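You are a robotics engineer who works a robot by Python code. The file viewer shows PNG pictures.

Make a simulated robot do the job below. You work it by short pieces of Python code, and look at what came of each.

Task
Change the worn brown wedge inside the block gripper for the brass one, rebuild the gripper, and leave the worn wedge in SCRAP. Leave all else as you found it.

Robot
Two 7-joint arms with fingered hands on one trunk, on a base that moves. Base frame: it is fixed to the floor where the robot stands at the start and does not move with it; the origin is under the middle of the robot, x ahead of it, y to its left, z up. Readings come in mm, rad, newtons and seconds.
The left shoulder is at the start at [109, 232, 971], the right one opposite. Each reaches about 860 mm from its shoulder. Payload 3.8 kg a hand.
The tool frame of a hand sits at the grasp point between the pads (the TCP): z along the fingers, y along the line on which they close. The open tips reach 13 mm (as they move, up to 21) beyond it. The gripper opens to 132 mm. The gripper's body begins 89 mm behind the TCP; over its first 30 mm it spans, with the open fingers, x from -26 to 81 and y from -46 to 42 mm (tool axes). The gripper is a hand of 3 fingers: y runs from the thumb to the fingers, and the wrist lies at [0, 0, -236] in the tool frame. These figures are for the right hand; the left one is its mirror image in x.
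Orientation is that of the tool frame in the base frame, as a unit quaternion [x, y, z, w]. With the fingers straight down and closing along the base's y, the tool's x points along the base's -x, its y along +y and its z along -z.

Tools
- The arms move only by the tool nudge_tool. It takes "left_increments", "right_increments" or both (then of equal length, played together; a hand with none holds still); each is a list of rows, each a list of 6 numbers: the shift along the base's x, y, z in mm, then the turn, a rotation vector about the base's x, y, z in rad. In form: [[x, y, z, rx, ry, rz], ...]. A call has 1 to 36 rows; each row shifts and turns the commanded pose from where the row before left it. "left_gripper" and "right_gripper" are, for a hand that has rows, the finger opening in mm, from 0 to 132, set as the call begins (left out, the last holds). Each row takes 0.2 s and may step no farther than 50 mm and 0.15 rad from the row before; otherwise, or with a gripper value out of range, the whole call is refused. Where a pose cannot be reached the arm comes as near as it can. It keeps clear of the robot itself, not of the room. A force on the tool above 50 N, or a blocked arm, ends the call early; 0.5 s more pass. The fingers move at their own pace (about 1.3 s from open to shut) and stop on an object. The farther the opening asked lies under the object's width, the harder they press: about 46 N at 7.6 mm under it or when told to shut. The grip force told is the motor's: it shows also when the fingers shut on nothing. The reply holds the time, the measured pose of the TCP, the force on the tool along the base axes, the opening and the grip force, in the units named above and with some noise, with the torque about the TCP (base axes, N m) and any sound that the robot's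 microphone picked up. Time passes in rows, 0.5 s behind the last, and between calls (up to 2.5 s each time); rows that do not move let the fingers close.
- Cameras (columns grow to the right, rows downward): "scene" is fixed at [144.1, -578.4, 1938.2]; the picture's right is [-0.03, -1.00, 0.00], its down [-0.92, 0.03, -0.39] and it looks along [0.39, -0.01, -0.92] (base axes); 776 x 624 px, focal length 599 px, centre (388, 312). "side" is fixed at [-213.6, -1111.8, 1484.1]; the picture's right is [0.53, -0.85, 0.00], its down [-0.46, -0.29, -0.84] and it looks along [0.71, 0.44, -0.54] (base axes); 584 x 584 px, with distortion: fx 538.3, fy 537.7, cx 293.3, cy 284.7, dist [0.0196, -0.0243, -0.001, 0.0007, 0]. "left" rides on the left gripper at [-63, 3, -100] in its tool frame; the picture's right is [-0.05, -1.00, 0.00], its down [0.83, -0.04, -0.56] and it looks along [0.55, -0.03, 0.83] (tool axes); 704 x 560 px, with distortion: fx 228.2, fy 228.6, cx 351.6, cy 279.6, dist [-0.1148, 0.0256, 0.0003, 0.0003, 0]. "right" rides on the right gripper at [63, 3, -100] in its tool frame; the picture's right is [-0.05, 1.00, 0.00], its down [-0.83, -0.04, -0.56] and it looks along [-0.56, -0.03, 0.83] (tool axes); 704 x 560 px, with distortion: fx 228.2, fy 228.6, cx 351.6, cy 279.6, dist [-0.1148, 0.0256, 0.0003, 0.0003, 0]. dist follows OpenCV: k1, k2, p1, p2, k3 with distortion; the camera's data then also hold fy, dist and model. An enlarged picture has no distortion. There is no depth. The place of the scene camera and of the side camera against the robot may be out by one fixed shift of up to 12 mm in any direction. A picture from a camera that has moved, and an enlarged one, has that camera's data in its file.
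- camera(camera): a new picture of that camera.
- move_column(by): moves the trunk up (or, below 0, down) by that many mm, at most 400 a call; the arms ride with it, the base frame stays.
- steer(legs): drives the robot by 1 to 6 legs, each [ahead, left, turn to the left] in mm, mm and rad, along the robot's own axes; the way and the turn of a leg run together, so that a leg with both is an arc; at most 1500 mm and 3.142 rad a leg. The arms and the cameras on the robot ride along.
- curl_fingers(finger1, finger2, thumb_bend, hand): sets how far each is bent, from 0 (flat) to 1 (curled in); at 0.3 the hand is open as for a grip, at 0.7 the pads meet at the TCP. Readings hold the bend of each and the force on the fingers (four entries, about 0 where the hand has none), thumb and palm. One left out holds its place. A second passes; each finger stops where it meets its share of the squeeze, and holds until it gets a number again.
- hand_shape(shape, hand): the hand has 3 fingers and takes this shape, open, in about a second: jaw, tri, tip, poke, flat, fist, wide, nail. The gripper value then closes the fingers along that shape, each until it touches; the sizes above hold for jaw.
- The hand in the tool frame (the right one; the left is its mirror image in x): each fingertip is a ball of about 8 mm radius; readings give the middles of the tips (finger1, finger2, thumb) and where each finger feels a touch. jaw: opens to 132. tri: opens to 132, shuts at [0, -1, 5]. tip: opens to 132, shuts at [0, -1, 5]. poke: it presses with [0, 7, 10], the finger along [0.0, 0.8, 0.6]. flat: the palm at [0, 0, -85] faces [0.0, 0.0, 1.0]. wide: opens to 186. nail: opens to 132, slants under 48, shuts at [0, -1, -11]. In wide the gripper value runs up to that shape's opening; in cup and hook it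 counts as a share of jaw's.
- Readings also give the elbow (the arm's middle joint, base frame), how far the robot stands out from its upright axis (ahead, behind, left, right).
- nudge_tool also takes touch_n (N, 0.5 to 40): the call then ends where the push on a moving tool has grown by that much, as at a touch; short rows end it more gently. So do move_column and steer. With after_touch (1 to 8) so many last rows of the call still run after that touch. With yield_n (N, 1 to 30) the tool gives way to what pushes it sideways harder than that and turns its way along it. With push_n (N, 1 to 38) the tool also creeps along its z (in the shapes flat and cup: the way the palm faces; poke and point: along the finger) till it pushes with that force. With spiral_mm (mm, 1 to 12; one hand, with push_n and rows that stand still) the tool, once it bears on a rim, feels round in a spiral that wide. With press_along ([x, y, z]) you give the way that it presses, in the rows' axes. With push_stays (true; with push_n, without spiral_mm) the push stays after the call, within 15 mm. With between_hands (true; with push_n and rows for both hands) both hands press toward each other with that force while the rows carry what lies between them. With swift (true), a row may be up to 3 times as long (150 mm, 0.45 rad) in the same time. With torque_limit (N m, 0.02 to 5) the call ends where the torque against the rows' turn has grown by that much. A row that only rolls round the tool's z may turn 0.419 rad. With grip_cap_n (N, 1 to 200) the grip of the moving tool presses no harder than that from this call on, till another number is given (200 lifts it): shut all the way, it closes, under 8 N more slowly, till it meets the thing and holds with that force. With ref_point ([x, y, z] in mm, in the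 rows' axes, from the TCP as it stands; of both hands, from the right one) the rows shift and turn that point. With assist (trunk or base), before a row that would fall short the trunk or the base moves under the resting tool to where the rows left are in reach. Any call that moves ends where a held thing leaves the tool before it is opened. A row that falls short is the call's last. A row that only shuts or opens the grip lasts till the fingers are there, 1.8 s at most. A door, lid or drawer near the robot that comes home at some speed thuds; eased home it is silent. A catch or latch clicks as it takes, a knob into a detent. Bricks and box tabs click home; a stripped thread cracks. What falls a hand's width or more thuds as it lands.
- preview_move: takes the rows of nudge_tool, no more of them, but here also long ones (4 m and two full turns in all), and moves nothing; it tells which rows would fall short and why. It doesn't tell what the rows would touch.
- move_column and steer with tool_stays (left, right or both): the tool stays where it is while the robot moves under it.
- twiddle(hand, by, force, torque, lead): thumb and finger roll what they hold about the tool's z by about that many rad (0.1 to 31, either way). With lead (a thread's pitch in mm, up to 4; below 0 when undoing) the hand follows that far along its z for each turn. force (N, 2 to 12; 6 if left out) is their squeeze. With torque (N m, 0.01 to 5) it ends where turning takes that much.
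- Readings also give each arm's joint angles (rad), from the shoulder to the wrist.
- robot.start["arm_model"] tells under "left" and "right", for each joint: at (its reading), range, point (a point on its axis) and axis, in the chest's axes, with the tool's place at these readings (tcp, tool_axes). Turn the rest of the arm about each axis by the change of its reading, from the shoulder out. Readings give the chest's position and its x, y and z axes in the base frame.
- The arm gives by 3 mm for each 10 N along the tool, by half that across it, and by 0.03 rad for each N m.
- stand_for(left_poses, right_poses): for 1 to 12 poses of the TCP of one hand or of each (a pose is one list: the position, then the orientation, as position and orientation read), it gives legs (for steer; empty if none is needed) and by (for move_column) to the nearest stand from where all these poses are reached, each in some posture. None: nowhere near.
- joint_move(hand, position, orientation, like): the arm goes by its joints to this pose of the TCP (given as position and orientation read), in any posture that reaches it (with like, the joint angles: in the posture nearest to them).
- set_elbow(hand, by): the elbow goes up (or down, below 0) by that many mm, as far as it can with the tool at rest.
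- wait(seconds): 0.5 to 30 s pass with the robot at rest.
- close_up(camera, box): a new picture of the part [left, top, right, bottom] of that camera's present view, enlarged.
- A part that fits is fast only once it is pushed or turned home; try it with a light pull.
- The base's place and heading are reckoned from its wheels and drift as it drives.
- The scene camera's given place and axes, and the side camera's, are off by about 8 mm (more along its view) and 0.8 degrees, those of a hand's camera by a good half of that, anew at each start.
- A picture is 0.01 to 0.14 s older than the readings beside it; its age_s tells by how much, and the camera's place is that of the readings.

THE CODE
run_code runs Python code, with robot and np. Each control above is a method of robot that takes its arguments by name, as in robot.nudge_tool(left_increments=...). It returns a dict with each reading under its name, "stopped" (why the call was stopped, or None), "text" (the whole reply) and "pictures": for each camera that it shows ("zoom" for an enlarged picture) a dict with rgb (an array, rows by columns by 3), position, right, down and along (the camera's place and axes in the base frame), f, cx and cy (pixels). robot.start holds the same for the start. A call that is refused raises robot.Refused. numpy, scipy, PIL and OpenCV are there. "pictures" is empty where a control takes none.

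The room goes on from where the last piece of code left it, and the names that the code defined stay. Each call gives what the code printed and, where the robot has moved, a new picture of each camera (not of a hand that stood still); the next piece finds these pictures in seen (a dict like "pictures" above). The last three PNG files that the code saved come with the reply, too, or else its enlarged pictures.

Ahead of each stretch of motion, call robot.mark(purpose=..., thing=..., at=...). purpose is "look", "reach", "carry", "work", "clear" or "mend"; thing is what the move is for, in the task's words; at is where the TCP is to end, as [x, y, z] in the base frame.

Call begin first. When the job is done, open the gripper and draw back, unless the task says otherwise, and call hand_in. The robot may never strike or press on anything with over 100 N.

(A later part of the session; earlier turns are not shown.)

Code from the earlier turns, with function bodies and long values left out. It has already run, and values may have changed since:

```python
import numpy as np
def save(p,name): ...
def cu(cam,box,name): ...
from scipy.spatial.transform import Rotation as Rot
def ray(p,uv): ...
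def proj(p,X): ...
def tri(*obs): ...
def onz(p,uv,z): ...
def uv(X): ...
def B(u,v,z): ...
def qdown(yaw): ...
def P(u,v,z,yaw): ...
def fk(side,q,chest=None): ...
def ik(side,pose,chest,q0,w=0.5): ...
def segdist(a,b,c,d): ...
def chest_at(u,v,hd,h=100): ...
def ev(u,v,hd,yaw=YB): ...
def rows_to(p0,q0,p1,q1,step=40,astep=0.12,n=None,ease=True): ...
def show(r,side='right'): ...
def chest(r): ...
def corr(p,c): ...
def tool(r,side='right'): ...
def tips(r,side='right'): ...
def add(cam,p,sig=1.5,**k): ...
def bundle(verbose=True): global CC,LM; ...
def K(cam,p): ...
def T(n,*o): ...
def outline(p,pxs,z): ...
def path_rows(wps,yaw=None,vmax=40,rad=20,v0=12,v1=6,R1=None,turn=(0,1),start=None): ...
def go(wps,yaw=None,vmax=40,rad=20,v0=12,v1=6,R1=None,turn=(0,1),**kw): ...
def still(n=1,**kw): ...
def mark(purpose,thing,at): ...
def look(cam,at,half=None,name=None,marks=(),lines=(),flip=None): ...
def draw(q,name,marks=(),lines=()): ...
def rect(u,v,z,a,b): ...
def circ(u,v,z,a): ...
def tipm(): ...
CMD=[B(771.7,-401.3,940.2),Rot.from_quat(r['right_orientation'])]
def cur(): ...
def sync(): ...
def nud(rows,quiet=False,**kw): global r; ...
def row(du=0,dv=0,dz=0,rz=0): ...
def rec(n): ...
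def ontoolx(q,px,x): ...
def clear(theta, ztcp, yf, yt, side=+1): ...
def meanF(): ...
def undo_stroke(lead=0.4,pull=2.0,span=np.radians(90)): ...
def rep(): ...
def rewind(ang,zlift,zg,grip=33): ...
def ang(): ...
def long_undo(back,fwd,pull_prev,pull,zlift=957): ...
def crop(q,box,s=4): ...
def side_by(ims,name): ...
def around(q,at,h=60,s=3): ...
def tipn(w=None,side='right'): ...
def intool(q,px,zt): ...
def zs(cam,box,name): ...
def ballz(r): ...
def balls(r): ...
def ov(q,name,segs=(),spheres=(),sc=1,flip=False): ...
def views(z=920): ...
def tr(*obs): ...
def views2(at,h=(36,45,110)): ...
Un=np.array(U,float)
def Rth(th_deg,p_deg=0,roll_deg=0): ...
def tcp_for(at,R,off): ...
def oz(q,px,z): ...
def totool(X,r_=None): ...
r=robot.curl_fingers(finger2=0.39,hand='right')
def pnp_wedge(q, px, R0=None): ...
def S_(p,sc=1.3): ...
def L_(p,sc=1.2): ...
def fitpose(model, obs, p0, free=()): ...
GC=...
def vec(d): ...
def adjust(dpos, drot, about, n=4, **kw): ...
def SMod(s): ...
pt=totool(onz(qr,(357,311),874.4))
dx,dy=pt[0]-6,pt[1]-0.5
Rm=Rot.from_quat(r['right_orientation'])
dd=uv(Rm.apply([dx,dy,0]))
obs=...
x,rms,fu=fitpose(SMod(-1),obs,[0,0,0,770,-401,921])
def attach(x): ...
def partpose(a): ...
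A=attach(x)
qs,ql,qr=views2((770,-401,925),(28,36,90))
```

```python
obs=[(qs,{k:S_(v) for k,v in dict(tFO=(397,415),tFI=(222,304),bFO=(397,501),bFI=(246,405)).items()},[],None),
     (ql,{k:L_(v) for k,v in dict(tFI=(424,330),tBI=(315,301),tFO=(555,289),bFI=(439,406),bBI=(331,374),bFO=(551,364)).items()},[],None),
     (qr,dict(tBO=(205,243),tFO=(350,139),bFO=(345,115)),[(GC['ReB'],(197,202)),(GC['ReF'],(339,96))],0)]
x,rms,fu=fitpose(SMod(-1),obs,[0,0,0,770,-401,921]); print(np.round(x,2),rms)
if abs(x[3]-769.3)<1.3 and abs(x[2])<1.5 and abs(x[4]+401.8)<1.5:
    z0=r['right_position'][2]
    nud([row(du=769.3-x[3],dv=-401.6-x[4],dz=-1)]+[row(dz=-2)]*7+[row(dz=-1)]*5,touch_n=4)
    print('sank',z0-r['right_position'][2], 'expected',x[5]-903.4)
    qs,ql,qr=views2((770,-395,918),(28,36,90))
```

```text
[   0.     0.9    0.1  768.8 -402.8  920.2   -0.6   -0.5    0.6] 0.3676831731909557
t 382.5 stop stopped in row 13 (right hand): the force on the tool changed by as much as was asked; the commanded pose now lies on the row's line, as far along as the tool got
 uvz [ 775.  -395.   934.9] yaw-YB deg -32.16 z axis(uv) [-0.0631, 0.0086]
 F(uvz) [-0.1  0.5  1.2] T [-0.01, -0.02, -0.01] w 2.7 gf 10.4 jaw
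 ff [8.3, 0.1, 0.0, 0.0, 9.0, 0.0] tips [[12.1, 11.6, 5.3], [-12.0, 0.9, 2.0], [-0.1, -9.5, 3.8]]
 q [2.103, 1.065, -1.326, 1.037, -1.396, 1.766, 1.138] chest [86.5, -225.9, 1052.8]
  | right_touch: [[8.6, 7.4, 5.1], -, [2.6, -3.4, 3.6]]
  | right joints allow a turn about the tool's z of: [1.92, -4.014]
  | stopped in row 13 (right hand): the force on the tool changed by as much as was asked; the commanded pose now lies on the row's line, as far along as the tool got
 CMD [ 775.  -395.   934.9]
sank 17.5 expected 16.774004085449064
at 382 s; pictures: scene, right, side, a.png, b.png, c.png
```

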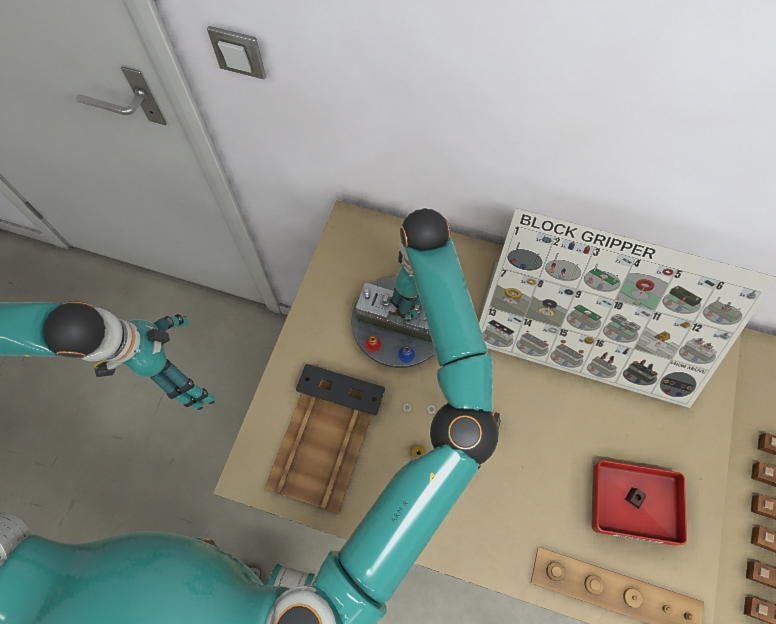

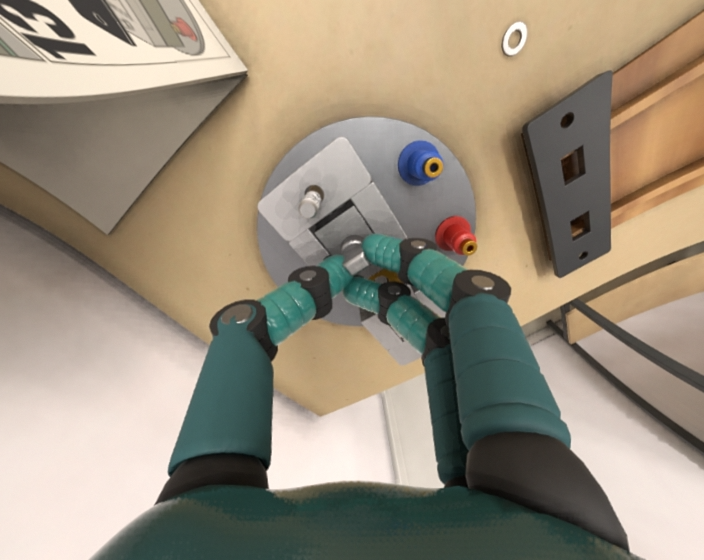

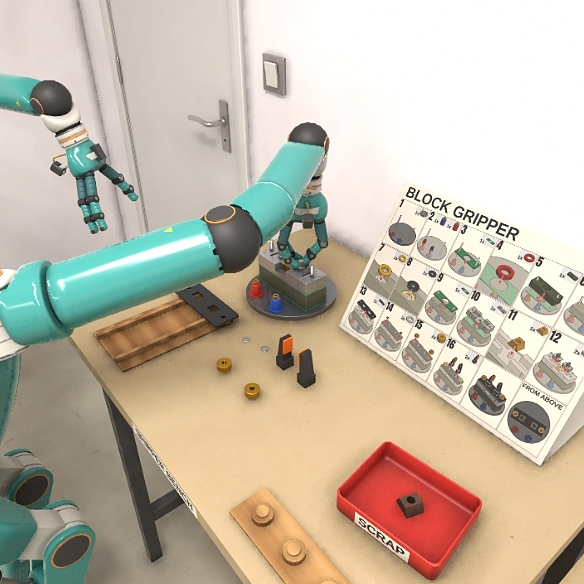

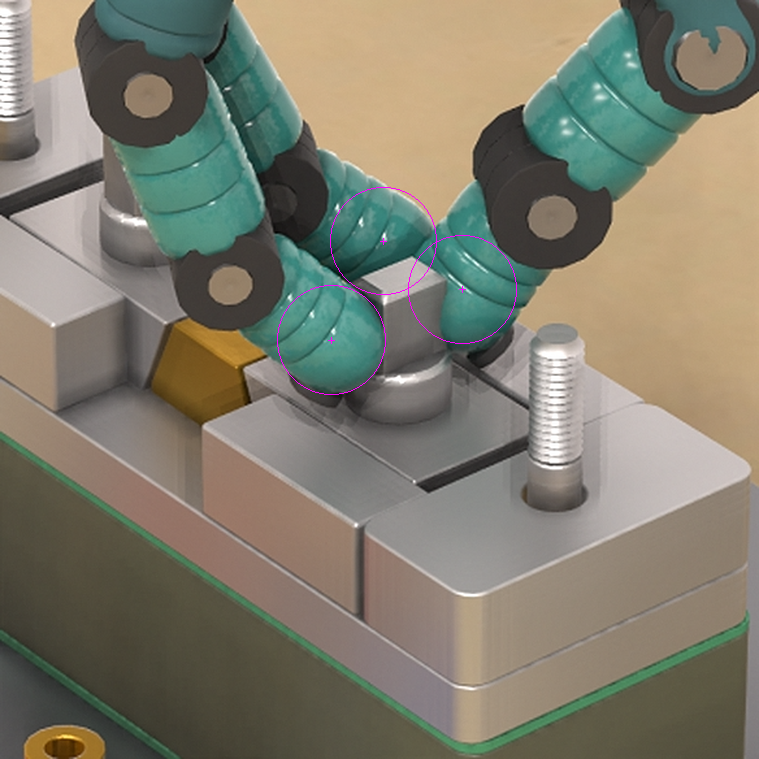

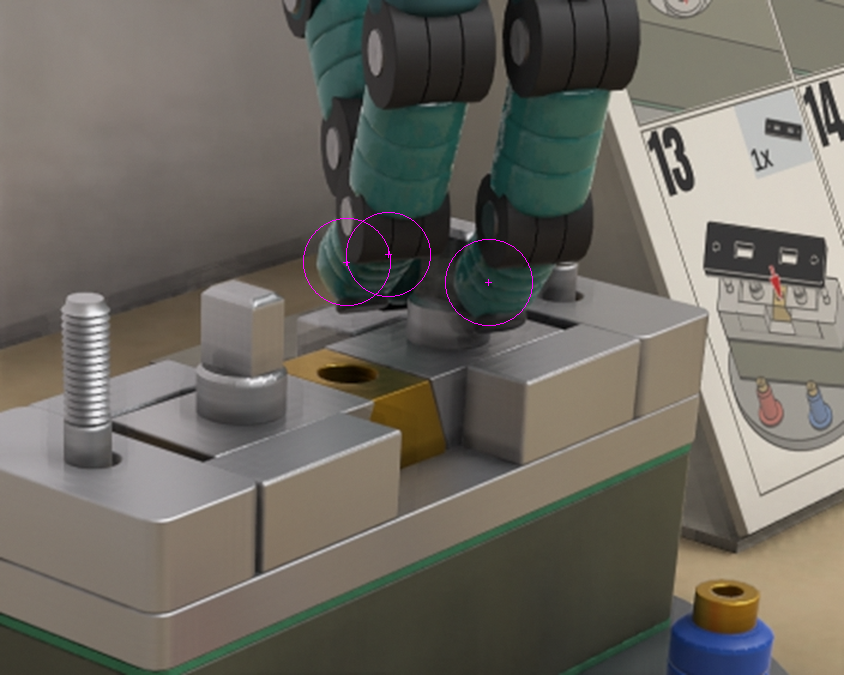

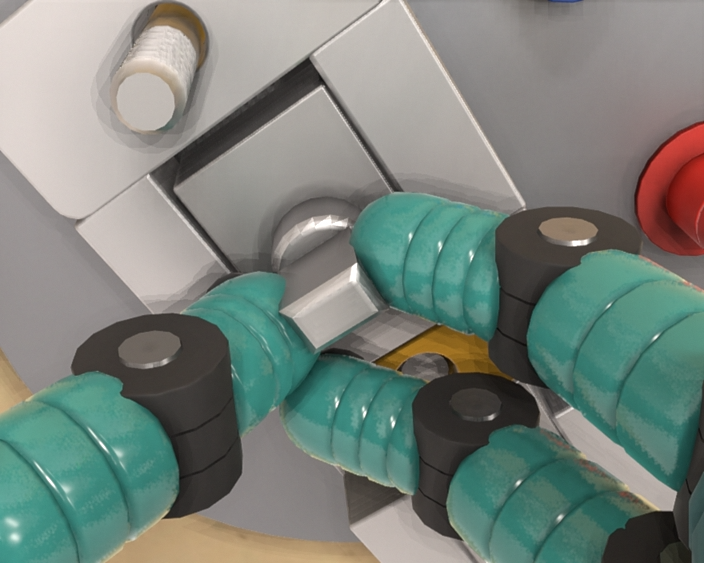

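```python
obs=[(qs,{k:S_(v) for k,v in dict(tFO=(415,481),tFI=(244,369)).items()},[],None),(ql,{k:L_(v) for k,v in dict(tFI=(429,380),tBI=(327,348)).items()},[],None),
     (qr,dict(tBO=(173,191),tFO=(322,86)),[(GC['ReB'],(149,175)),(GC['ReF'],(309,56))],0)]
x,rms,fu=fitpose(SMod(-1),obs,[0,0,0,770,-401,904]); print(np.round(x,2),rms)
qv=look('scene',(598,-306,861),50,'a.png')
```

```text
[  -0.7    0.5   -0.2  769.3 -401.1  903.5    0.1   -1.1   -0.6] 0.28540316509688424
at 382 s; pictures: a.png
```

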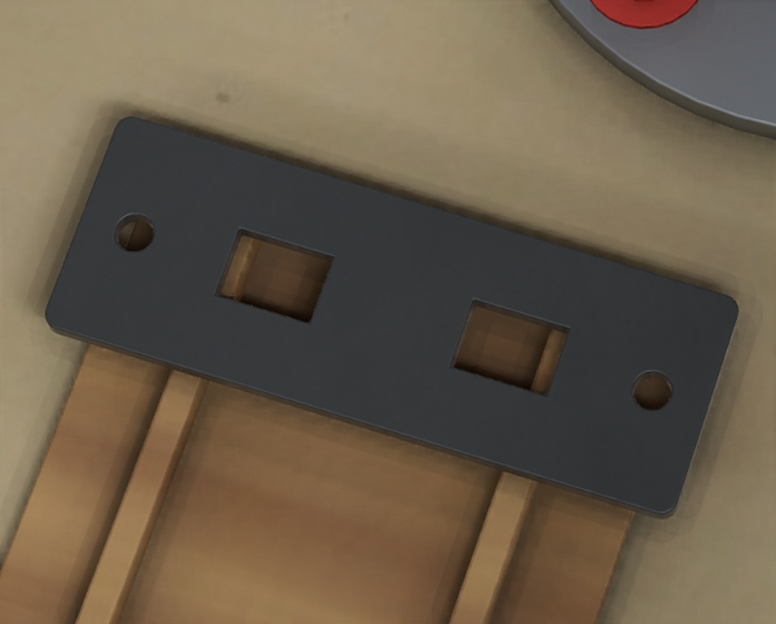

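```python
hL=oz(qv,(135,232),861.5); hR=oz(qv,(653,390),861.5); cc=(hL+hR)/2; yC=np.degrees(np.arctan2(*(hL-hR)[[1,0]]))-90; print(hL,hR,cc,yC,np.linalg.norm(hL-hR))
print([oz(qv,p,861.5) for p in ((238,228),(335,256),(310,322),(215,294),(474,298),(571,327),(547,395),(450,366))])
mark('clear','right slider',(775,-395,965))
nud([row(),row(),row(dz=5),row(dz=10),row(dz=16)],grip=26,quiet=True)
RC=Rth(yC,3.6)
mark('reach','cover',(cc[0],cc[1],857.3))
go([(775,-395,980),(690,-345,965),(cc[0],cc[1],930),(cc[0],cc[1],882)],vmax=40,rad=22,v0=18,R1=RC,turn=(0.1,0.8),grip=68)
qr=look('right',(cc[0],cc[1],861),150,'c.png'); qc=look('scene',(770,-370,920),32,'a.png'); ql=look('left',(770,-370,920),45,'b.png')
```

```text
[ 598.5 -240.3  861.5] [ 599.3 -372.9  861.5] [ 598.9 -306.6  861.5] 0.3456717004706462 132.60241325104153
[array([ 607. , -263.9,  861.5]), array([ 607.5, -288.8,  861.5]), array([ 590.1, -288.6,  861.5]), array([ 589.7, -264.3,  861.5]), array([ 607.8, -324.4,  861.5]), array([ 608.1, -349.1,  861.5]), array([ 590.4, -349. ,  861.5]), array([ 590.1, -324.5,  861.5])]
t 387.0 stop None
 uvz [ 596.5 -306.9  881.8] yaw-YB deg 0.31 z axis(uv) [-0.0549, 0.002]
 F(uvz) [-0.3  0.2  0.2] T [0.0, 0.01, -0.02] w 67.0 gf 0.0 jaw
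 ff [0.0, 0.1, 0.0, 0.0, 0.0, 0.0] tips [[12.0, 41.2, 4.4], [-12.4, 42.6, 4.5], [0.1, -42.7, 3.2]]
 q [2.009, 1.239, -1.265, 1.951, -1.34, 1.599, 1.288] chest [88.7, -227.6, 1049.5]
  | right joints allow a turn about the tool's z of: [1.745, -4.189]
 CMD [ 598.9 -306.6  882. ]
at 387 s; pictures: scene, right, side, c.png, a.png, b.png
```

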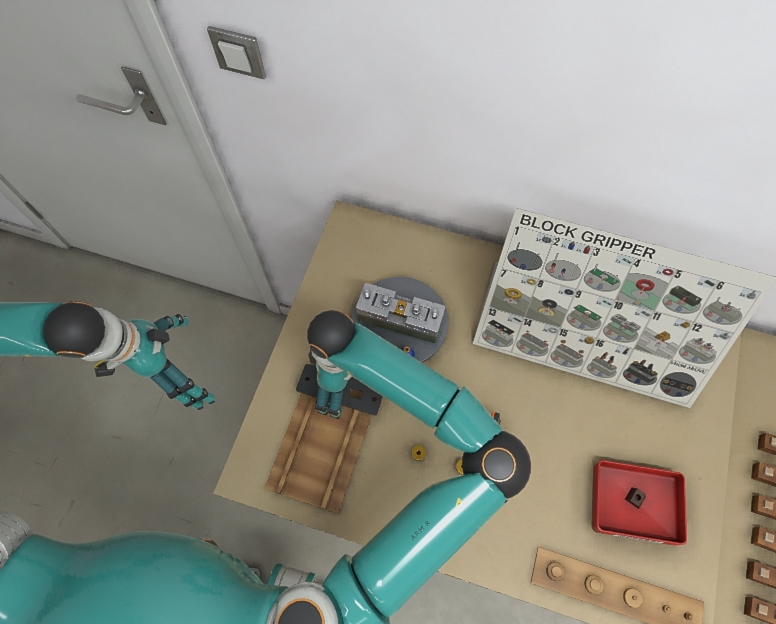

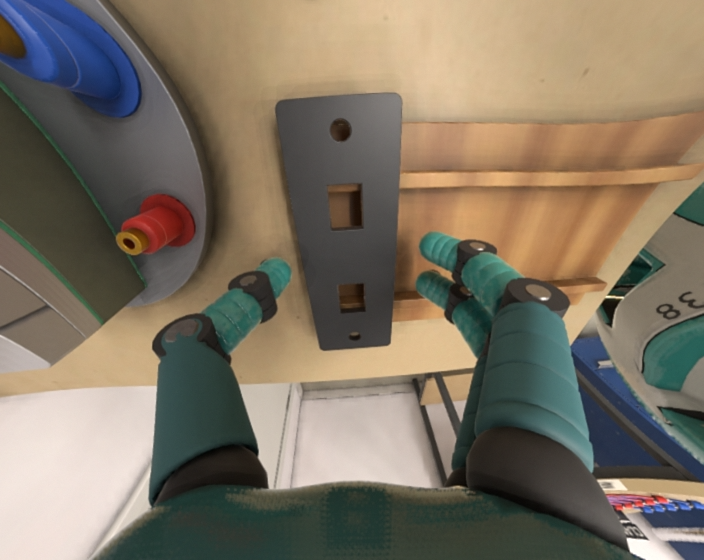

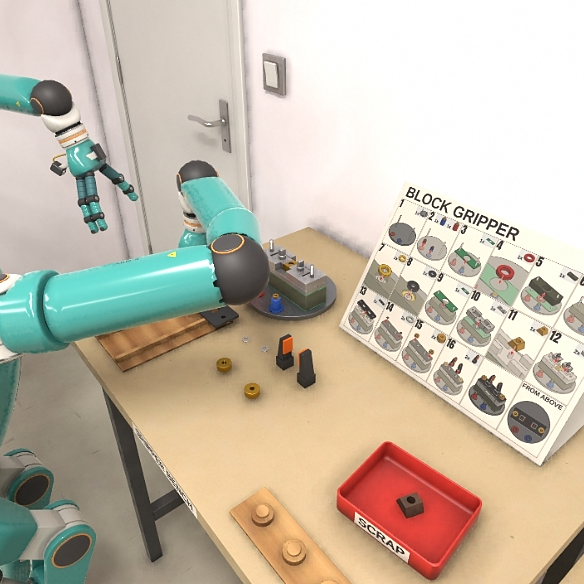

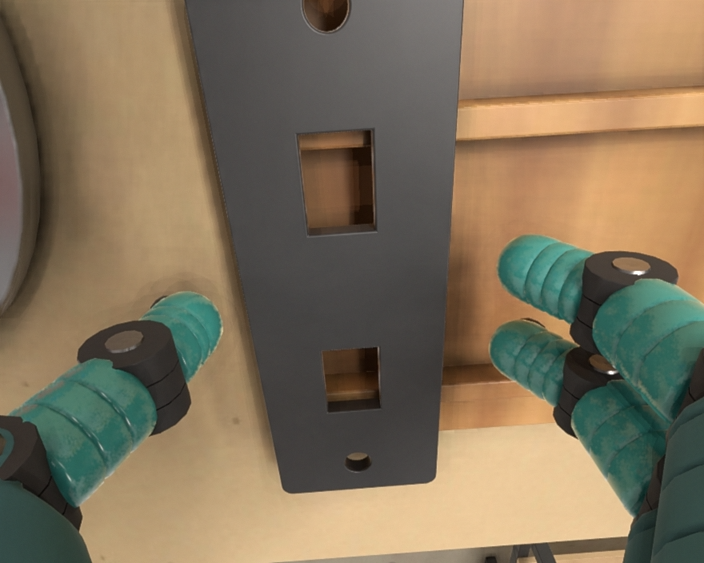

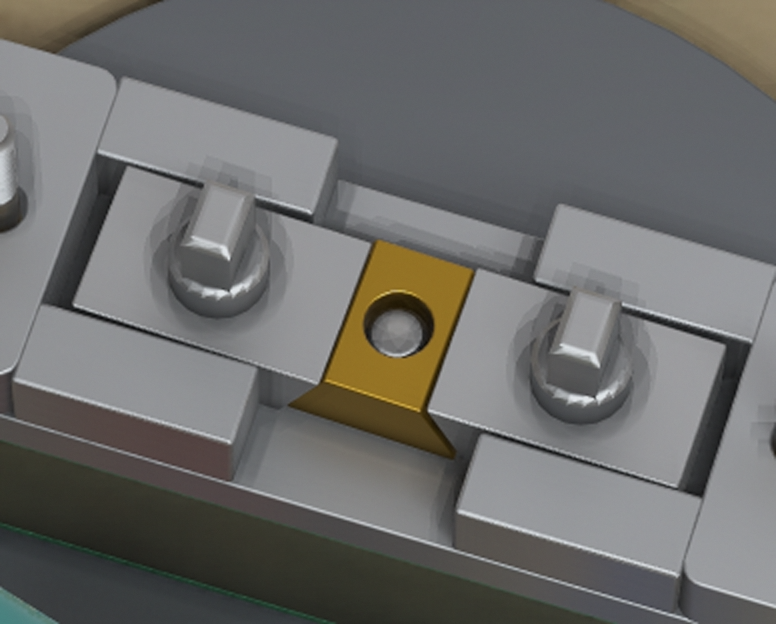

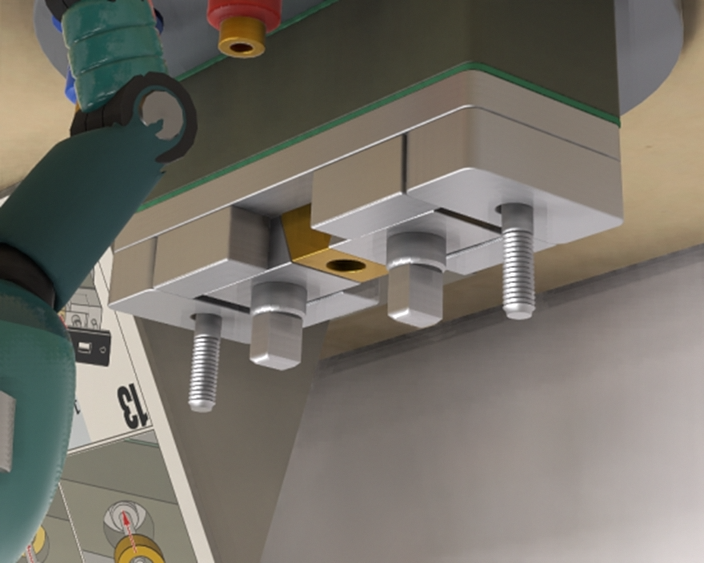

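```python
ws=[oz(qr,p,861.5) for p in ((307,236),(377,231),(322,350),(379,347))]; wo=[oz(qr,p,861.5) for p in ((296,133),(375,128),(327,413),(381,409))]; print(ws,wo)
cc=np.mean(ws+wo,0); d=(wo[2]+wo[3]-wo[0]-wo[1]); yC=np.degrees(np.arctan2(d[1],d[0]))-90; print(cc,yC)
meas=uv(np.array(r['right_position'])); off=meas-uv(CMD[0]); print(off)
RC=Rth(yC,3.6)
go([(cc[0]-0.5*off[0]+0.3,cc[1]-0.5*off[1],863)],vmax=10,v0=6,v1=3,R1=RC,quiet=True)
nud([row(dz=-1.5)]*2+[row(dz=-1)]*6,touch_n=2)
print(ballz(r))
qs,ql,qr=views2((598,-306,858),(50,55,150))
```

```text
[array([ 609.9, -323. ,  861.5]), array([ 591.7, -323.3,  861.5]), array([ 608.6, -287. ,  861.5]), array([ 591.5, -286.8,  861.5])] [array([ 610.2, -348. ,  861.5]), array([ 591.9, -348.2,  861.5]), array([ 608.8, -261.9,  861.5]), array([ 591. , -262.2,  861.5])]
[ 600.4 -305.   861.5] 0.7656737255970114
[-2.4 -0.3 -0.2]
t 389.9 stop stopped in row 8 (right hand): the force on the tool changed by as much as was asked; the commanded pose now lies on the row's line, as far along as the tool got
 uvz [ 602.2 -306.5  856.5] yaw-YB deg 0.31 z axis(uv) [-0.0549, 0.002]
 F(uvz) [0.2 0.2 0.6] T [0.03, 0.03, 0.01] w 67.7 gf 0.1 jaw
 ff [0.4, 0.1, 0.1, 0.0, 0.0, 0.0] tips [[12.2, 42.4, 4.2], [-12.4, 42.6, 4.5], [0.1, -42.7, 3.2]]
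 q [1.963, 1.22, -1.283, 1.943, -1.388, 1.56, 1.281] chest [88.6, -227.5, 1049.4]
  | right_touch: [[13.2, 42.8, 13.8], -, -]
  | right joints allow a turn about the tool's z of: [1.745, -4.189]
  | stopped in row 8 (right hand): the force on the tool changed by as much as was asked; the commanded pose now lies on the row's line, as far along as the tool got
 CMD [ 602.2 -306.5  856.5]
[[ 559.7 -318.9  854.6]
 [ 559.3 -294.3  854.4]
 [ 644.7 -306.4  851. ]]
at 390 s; pictures: scene, right, side, a.png, b.png, c.png
```

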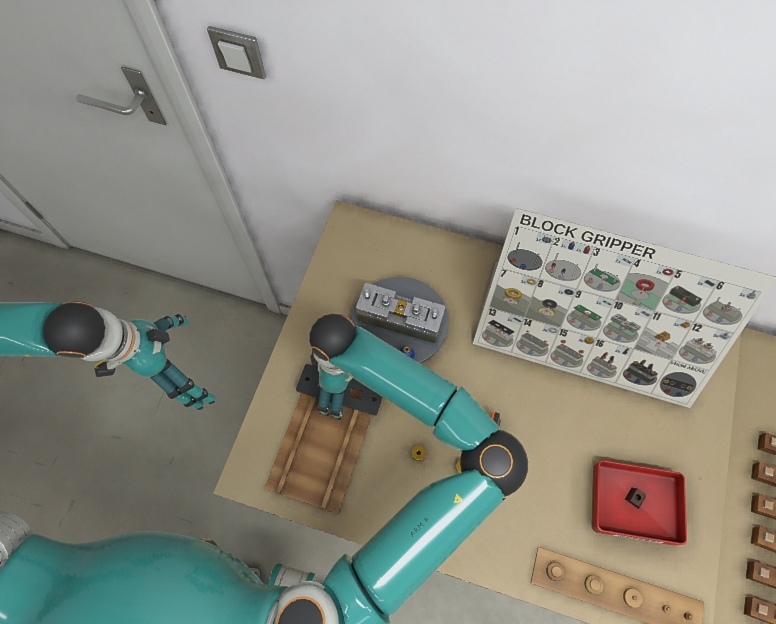

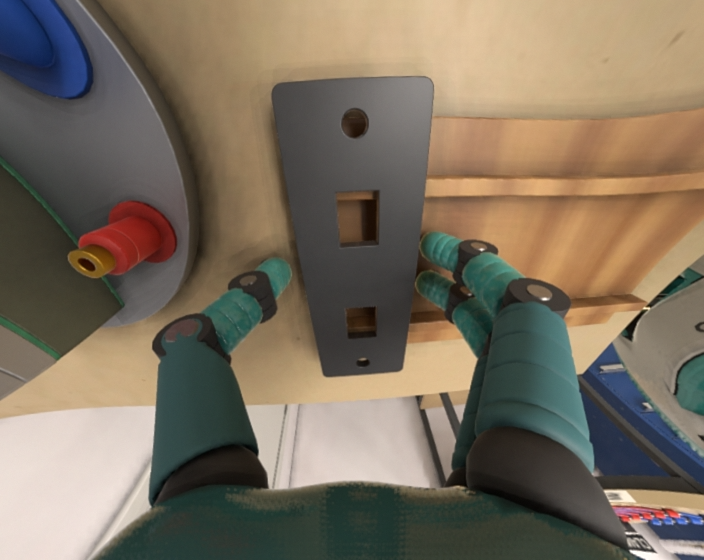

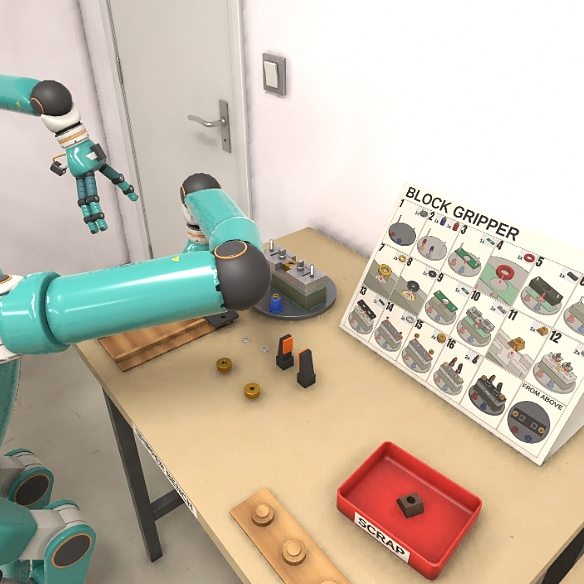

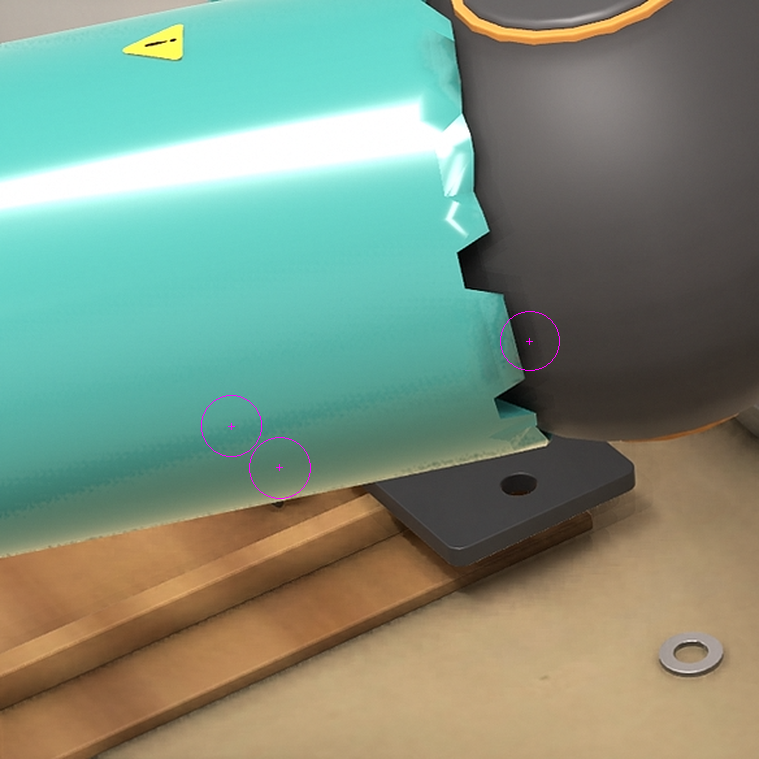

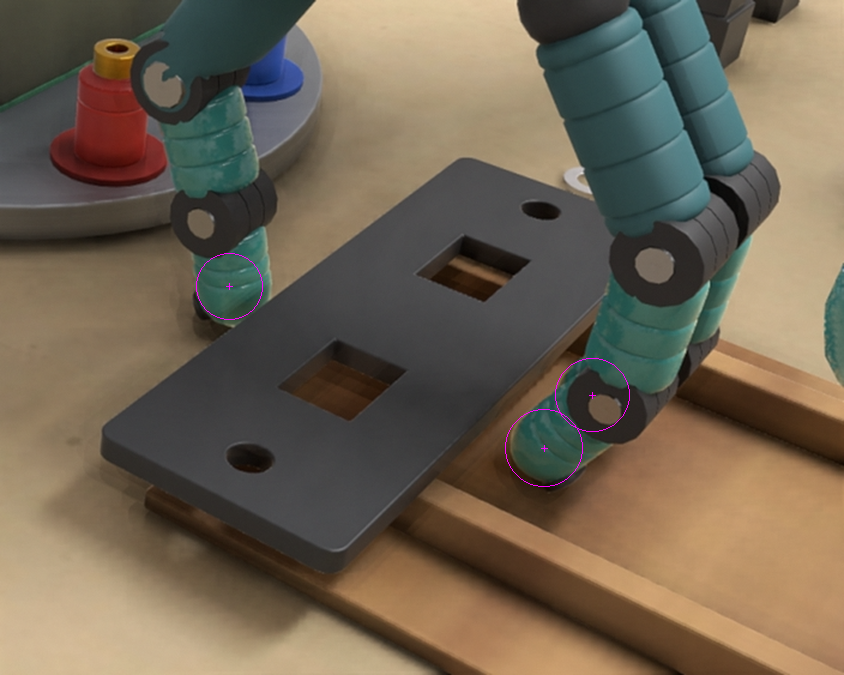

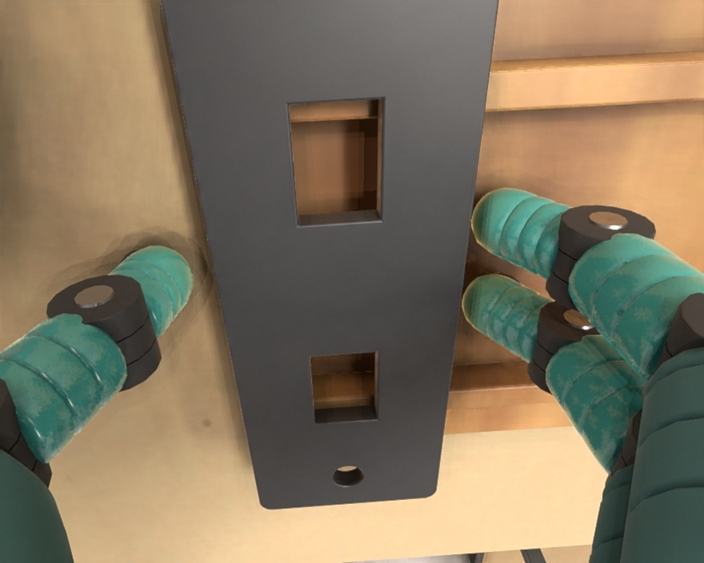

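```python
ws=[totool(onz(qr,p,862.5)) for p in ((298,226),(383,222),(310,356),(379,352),(287,103),(385,97),(316,423),(378,419))]; c_=np.mean(ws,0); print(ws,c_)
dv=-c_[0] if abs(c_[0])>0.8 else 0.0
nud([row(du=-1.0,dv=dv,dz=0.3)]+[row()]*8,grip=40,grip_cap_n=4)
print(ballz(r))
qs,ql,qr=views2((598,-306,858),(50,55,150))
```

```text
[array([17.4, -6.2, -6.4]), array([17.1, 11.7, -5.4]), array([-18.1,  -5.7,  -6.3]), array([-18.2,  11.5,  -5.3]), array([42. , -6.4, -6.5]), array([42. , 11.5, -5.5]), array([-42.1,  -5.5,  -6.2]), array([-42.2,  11.6,  -5.3])] [-0.3  2.8 -5.9]
t 392.3 stop None
 uvz [ 600.2 -306.8  857.7] yaw-YB deg 0.3 z axis(uv) [-0.056, 0.0004]
 F(uvz) [-0.8 -0.6  2.4] T [0.02, 0.12, 0.02] w 51.1 gf 3.8 jaw
 ff [4.1, 2.2, 0.0, 0.0, 3.4, 0.0] tips [[11.8, 33.3, 5.5], [-12.4, 34.5, 5.4], [0.2, -33.8, 4.0]]
 q [1.963, 1.222, -1.281, 1.944, -1.386, 1.562, 1.283] chest [88.5, -227.5, 1049.5]
  | left_mean force: [-0.06, -0.16, -0.21]
  | right_mean force: [-0.84, 0.33, 1.62]
  | right_touch: [[12.3, 32.8, 10.9], [-10.8, 29.4, 4.0], [0.0, -28.1, -0.9]]
  | right joints allow a turn about the tool's z of: [1.745, -4.189]
 CMD [ 601.2 -306.5  856.8]
[[ 566.7 -318.8  854.1]
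 [ 565.4 -294.6  854.3]
 [ 633.7 -306.8  851.8]]
at 392 s; pictures: scene, right, side, a.png, b.png, c.png
```

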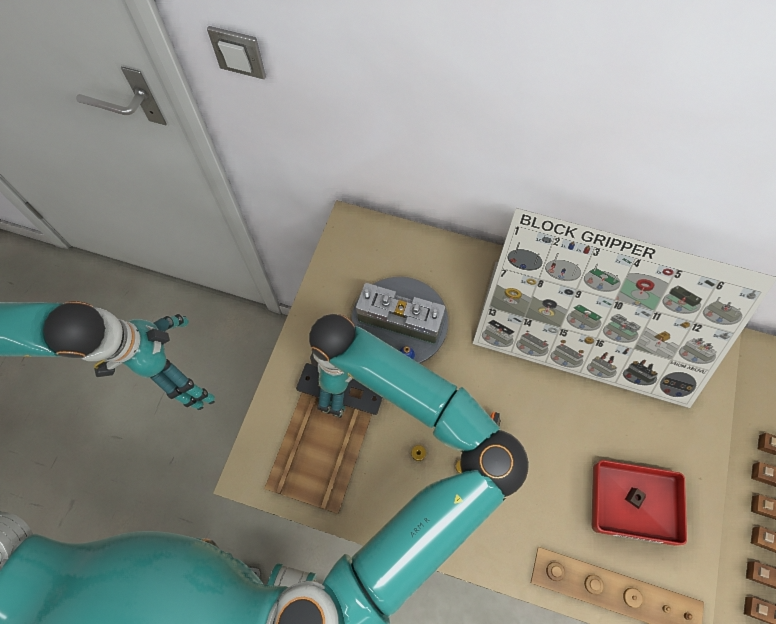

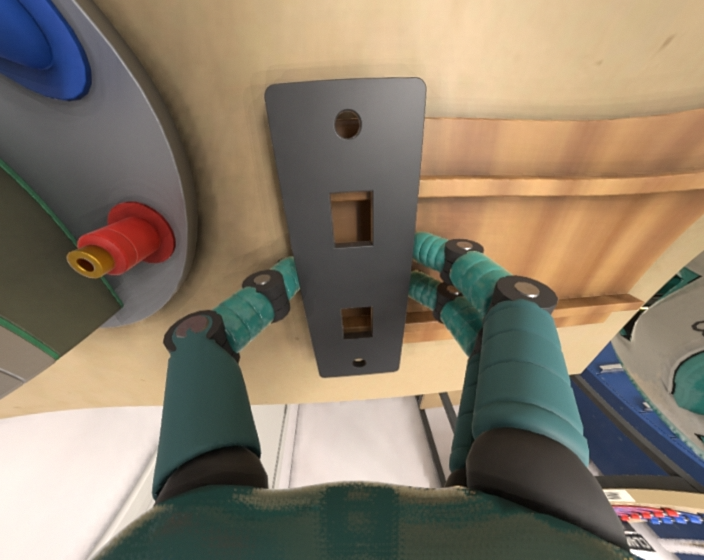

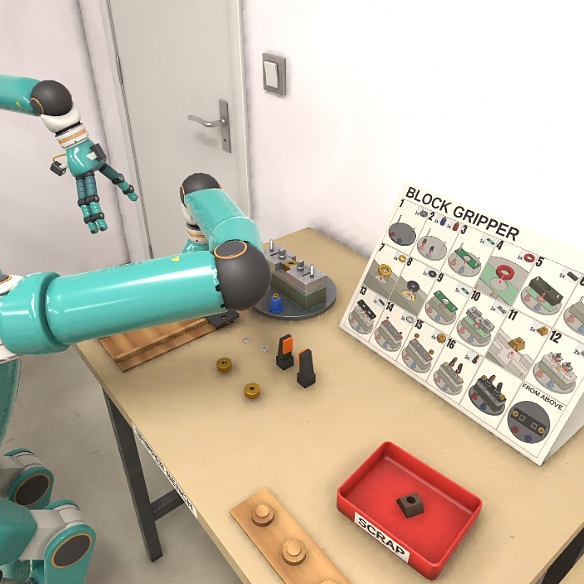

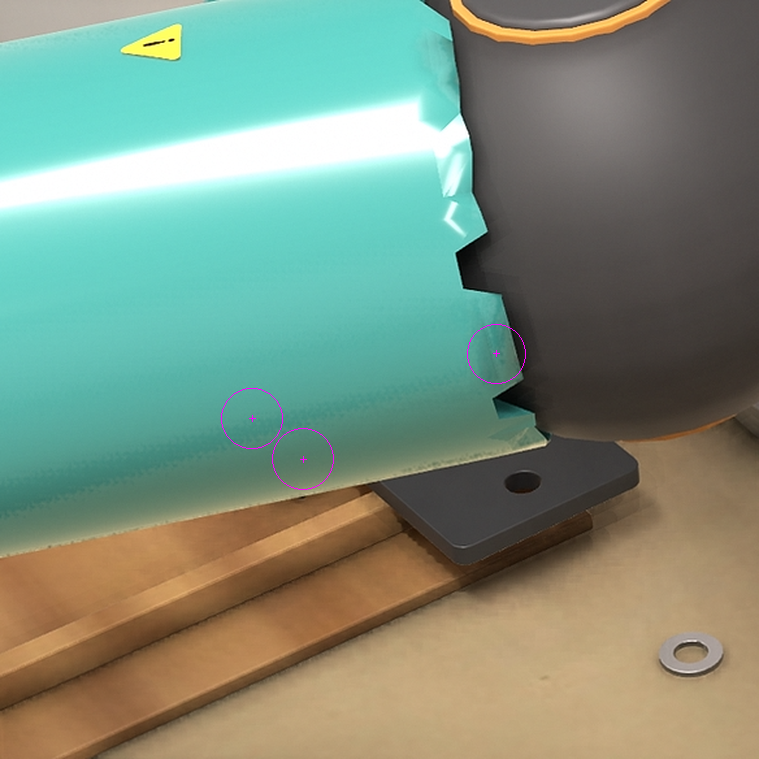

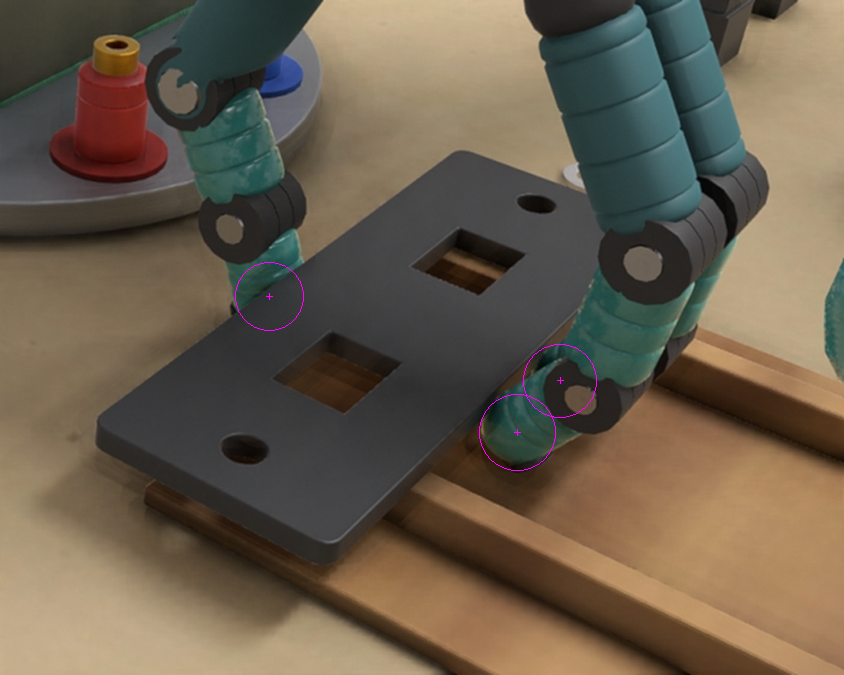

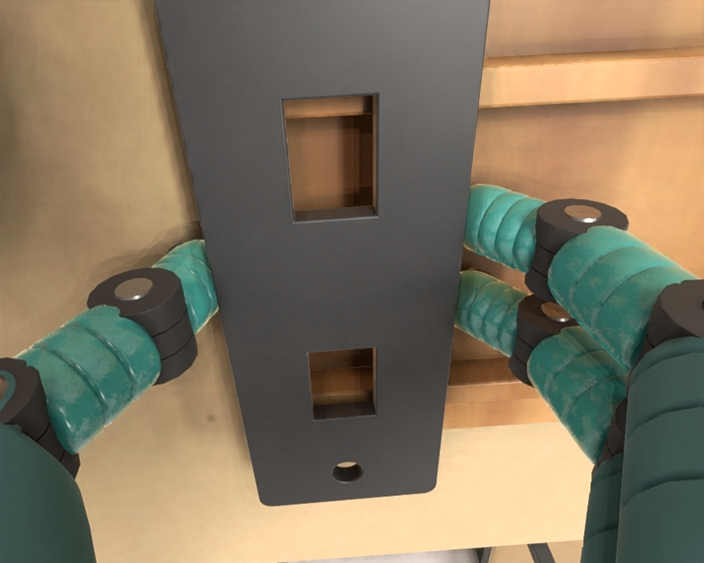

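```python
mark('carry','cover',(770,-370.5,918))
nud([row(dz=0.8),row(dz=0.5),row(),row(),row(dz=2),row(dz=3),row(dz=4)],grip=40,grip_cap_n=7)
print(ballz(r))
qs,ql,qr=views2((598,-306,865),(50,55,150))
```

```text
t 394.0 stop None
 uvz [ 601.6 -304.4  867.7] yaw-YB deg 0.31 z axis(uv) [-0.0565, 0.0032]
 F(uvz) [-0.7 -0.2 -1.5] T [0.03, 0.01, -0.01] w 49.5 gf 7.4 jaw
 ff [3.0, 3.1, 0.0, 0.0, 6.2, 0.0] tips [[11.8, 33.3, 5.5], [-12.4, 34.5, 5.4], [-0.3, -32.9, 4.2]]
 q [1.979, 1.225, -1.271, 1.946, -1.37, 1.58, 1.286] chest [88.7, -227.5, 1049.5]
  | right_touch: [[11.7, 28.1, 3.1], [-11.7, 28.2, 3.2], [0.8, -27.6, -1.4]]
  | right joints allow a turn about the tool's z of: [1.745, -4.189]
 CMD [ 601.2 -306.5  867.1]
[[ 568.1 -316.4  864. ]
 [ 566.8 -292.2  864.3]
 [ 634.2 -303.9  861.6]]
at 394 s; pictures: scene, right, side, a.png, b.png, c.png
```

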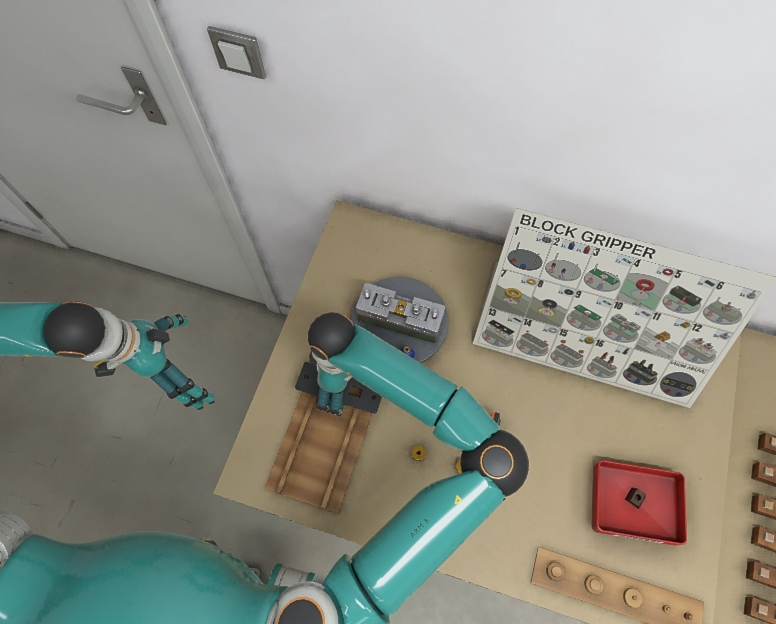

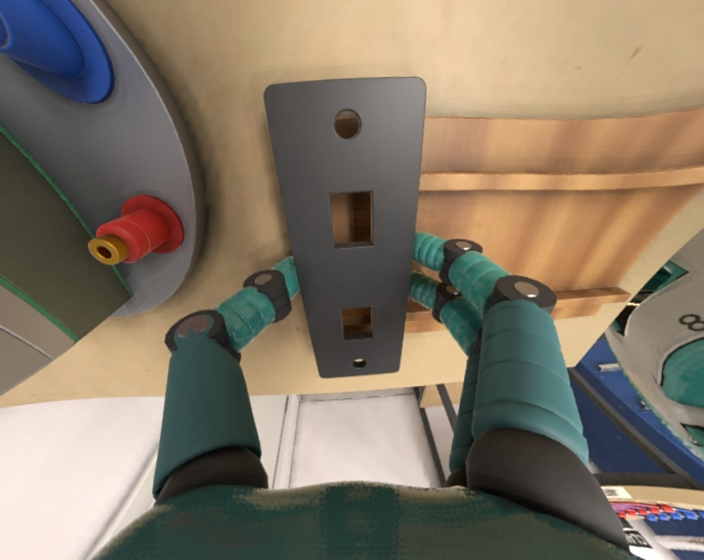

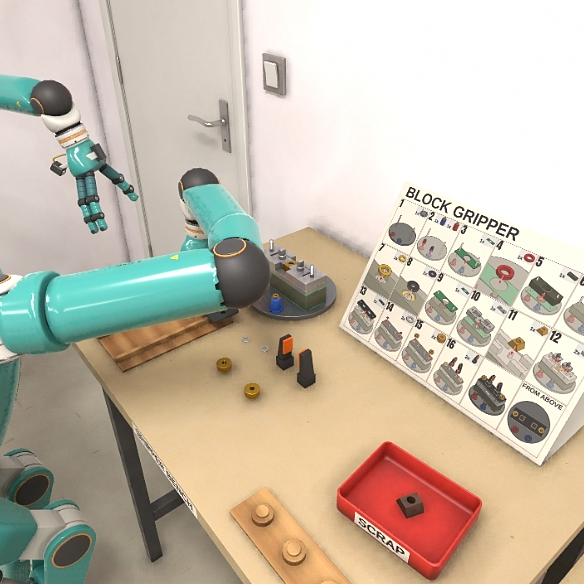

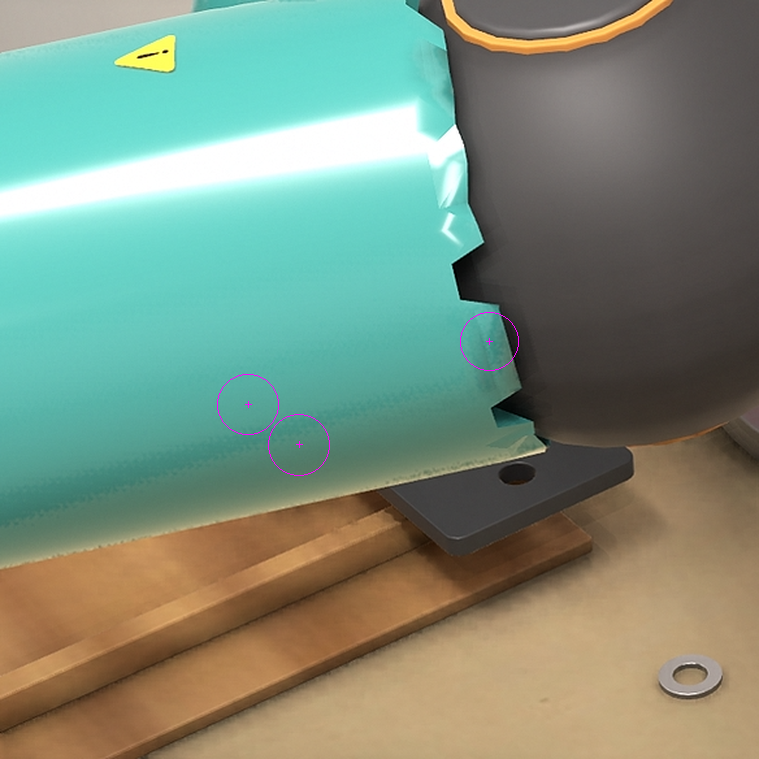

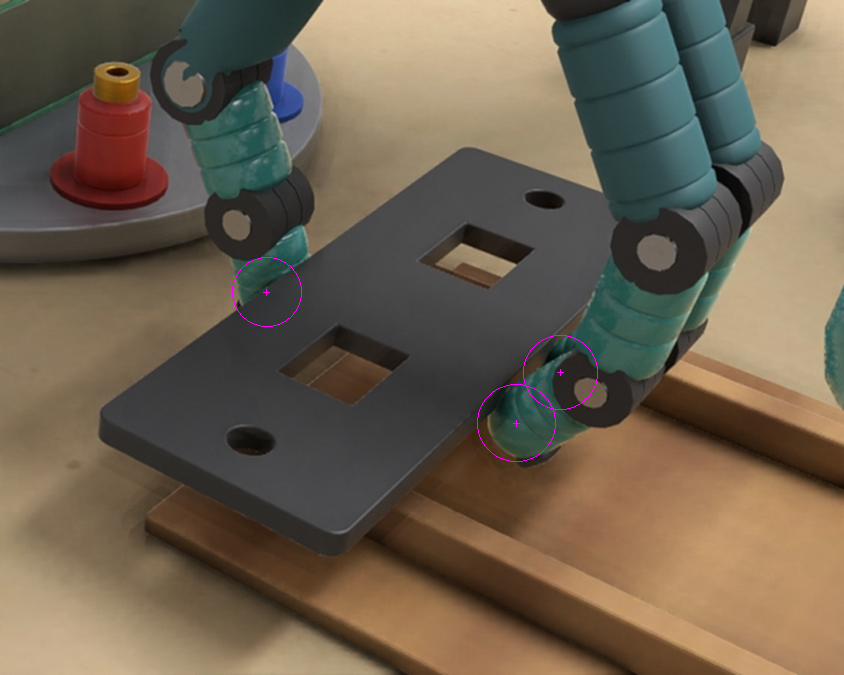

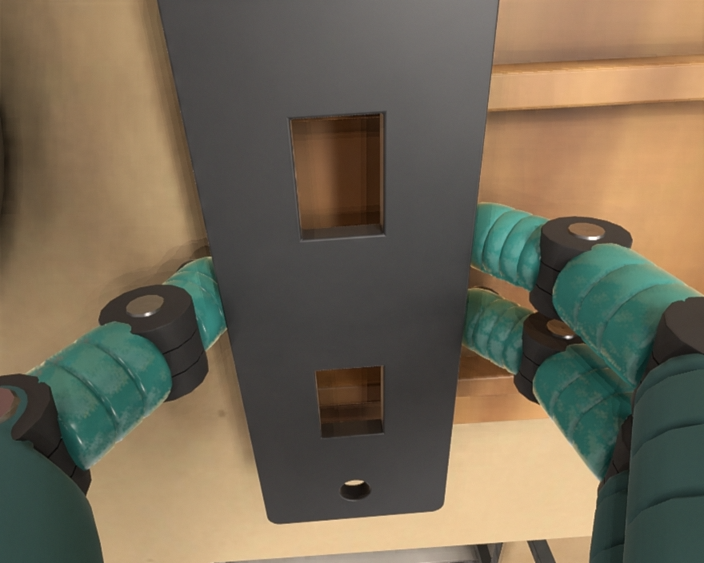

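```python
RC=Rth(-0.5,4.6)
c=uv(CMD[0])
go([(c[0],c[1],925),(680,-350,972),(770.0,-370.5,972),(770.0,-370.5,952)],vmax=22,rad=22,v0=5,v1=4,R1=RC)
print(ballz(r))
qs,ql,qr=views2((770,-370,945),(46,62,200))
```

```text
t 397.3 stop None
 uvz [ 767.9 -370.6  951.7] yaw-YB deg -0.1 z axis(uv) [-0.0808, 0.0036]
 F(uvz) [-0.   0.3 -1.4] T [0.02, 0.01, 0.0] w 37.9 gf 4.3 jaw
 ff [1.6, 1.5, 0.0, 0.0, 3.6, 0.0] tips [[12.5, 24.8, 4.6], [-11.8, 26.1, 5.1], [-0.4, -25.8, 3.3]]
 q [2.128, 1.002, -1.253, 0.997, -1.431, 1.852, 0.62] chest [88.8, -227.6, 1049.4]
  | right_touch: [[12.5, 34.6, -14.5], [-11.3, 33.7, -14.1], [-0.8, -19.7, -1.3]]
  | right joints allow a turn about the tool's z of: [2.443, -3.491]
 CMD [ 770.  -370.5  952. ]
[[ 742.8 -383.   949.1]
 [ 741.5 -358.7  948.8]
 [ 793.3 -370.2  946.3]]
at 397 s; pictures: scene, right, side, a.png, b.png, c.png
```

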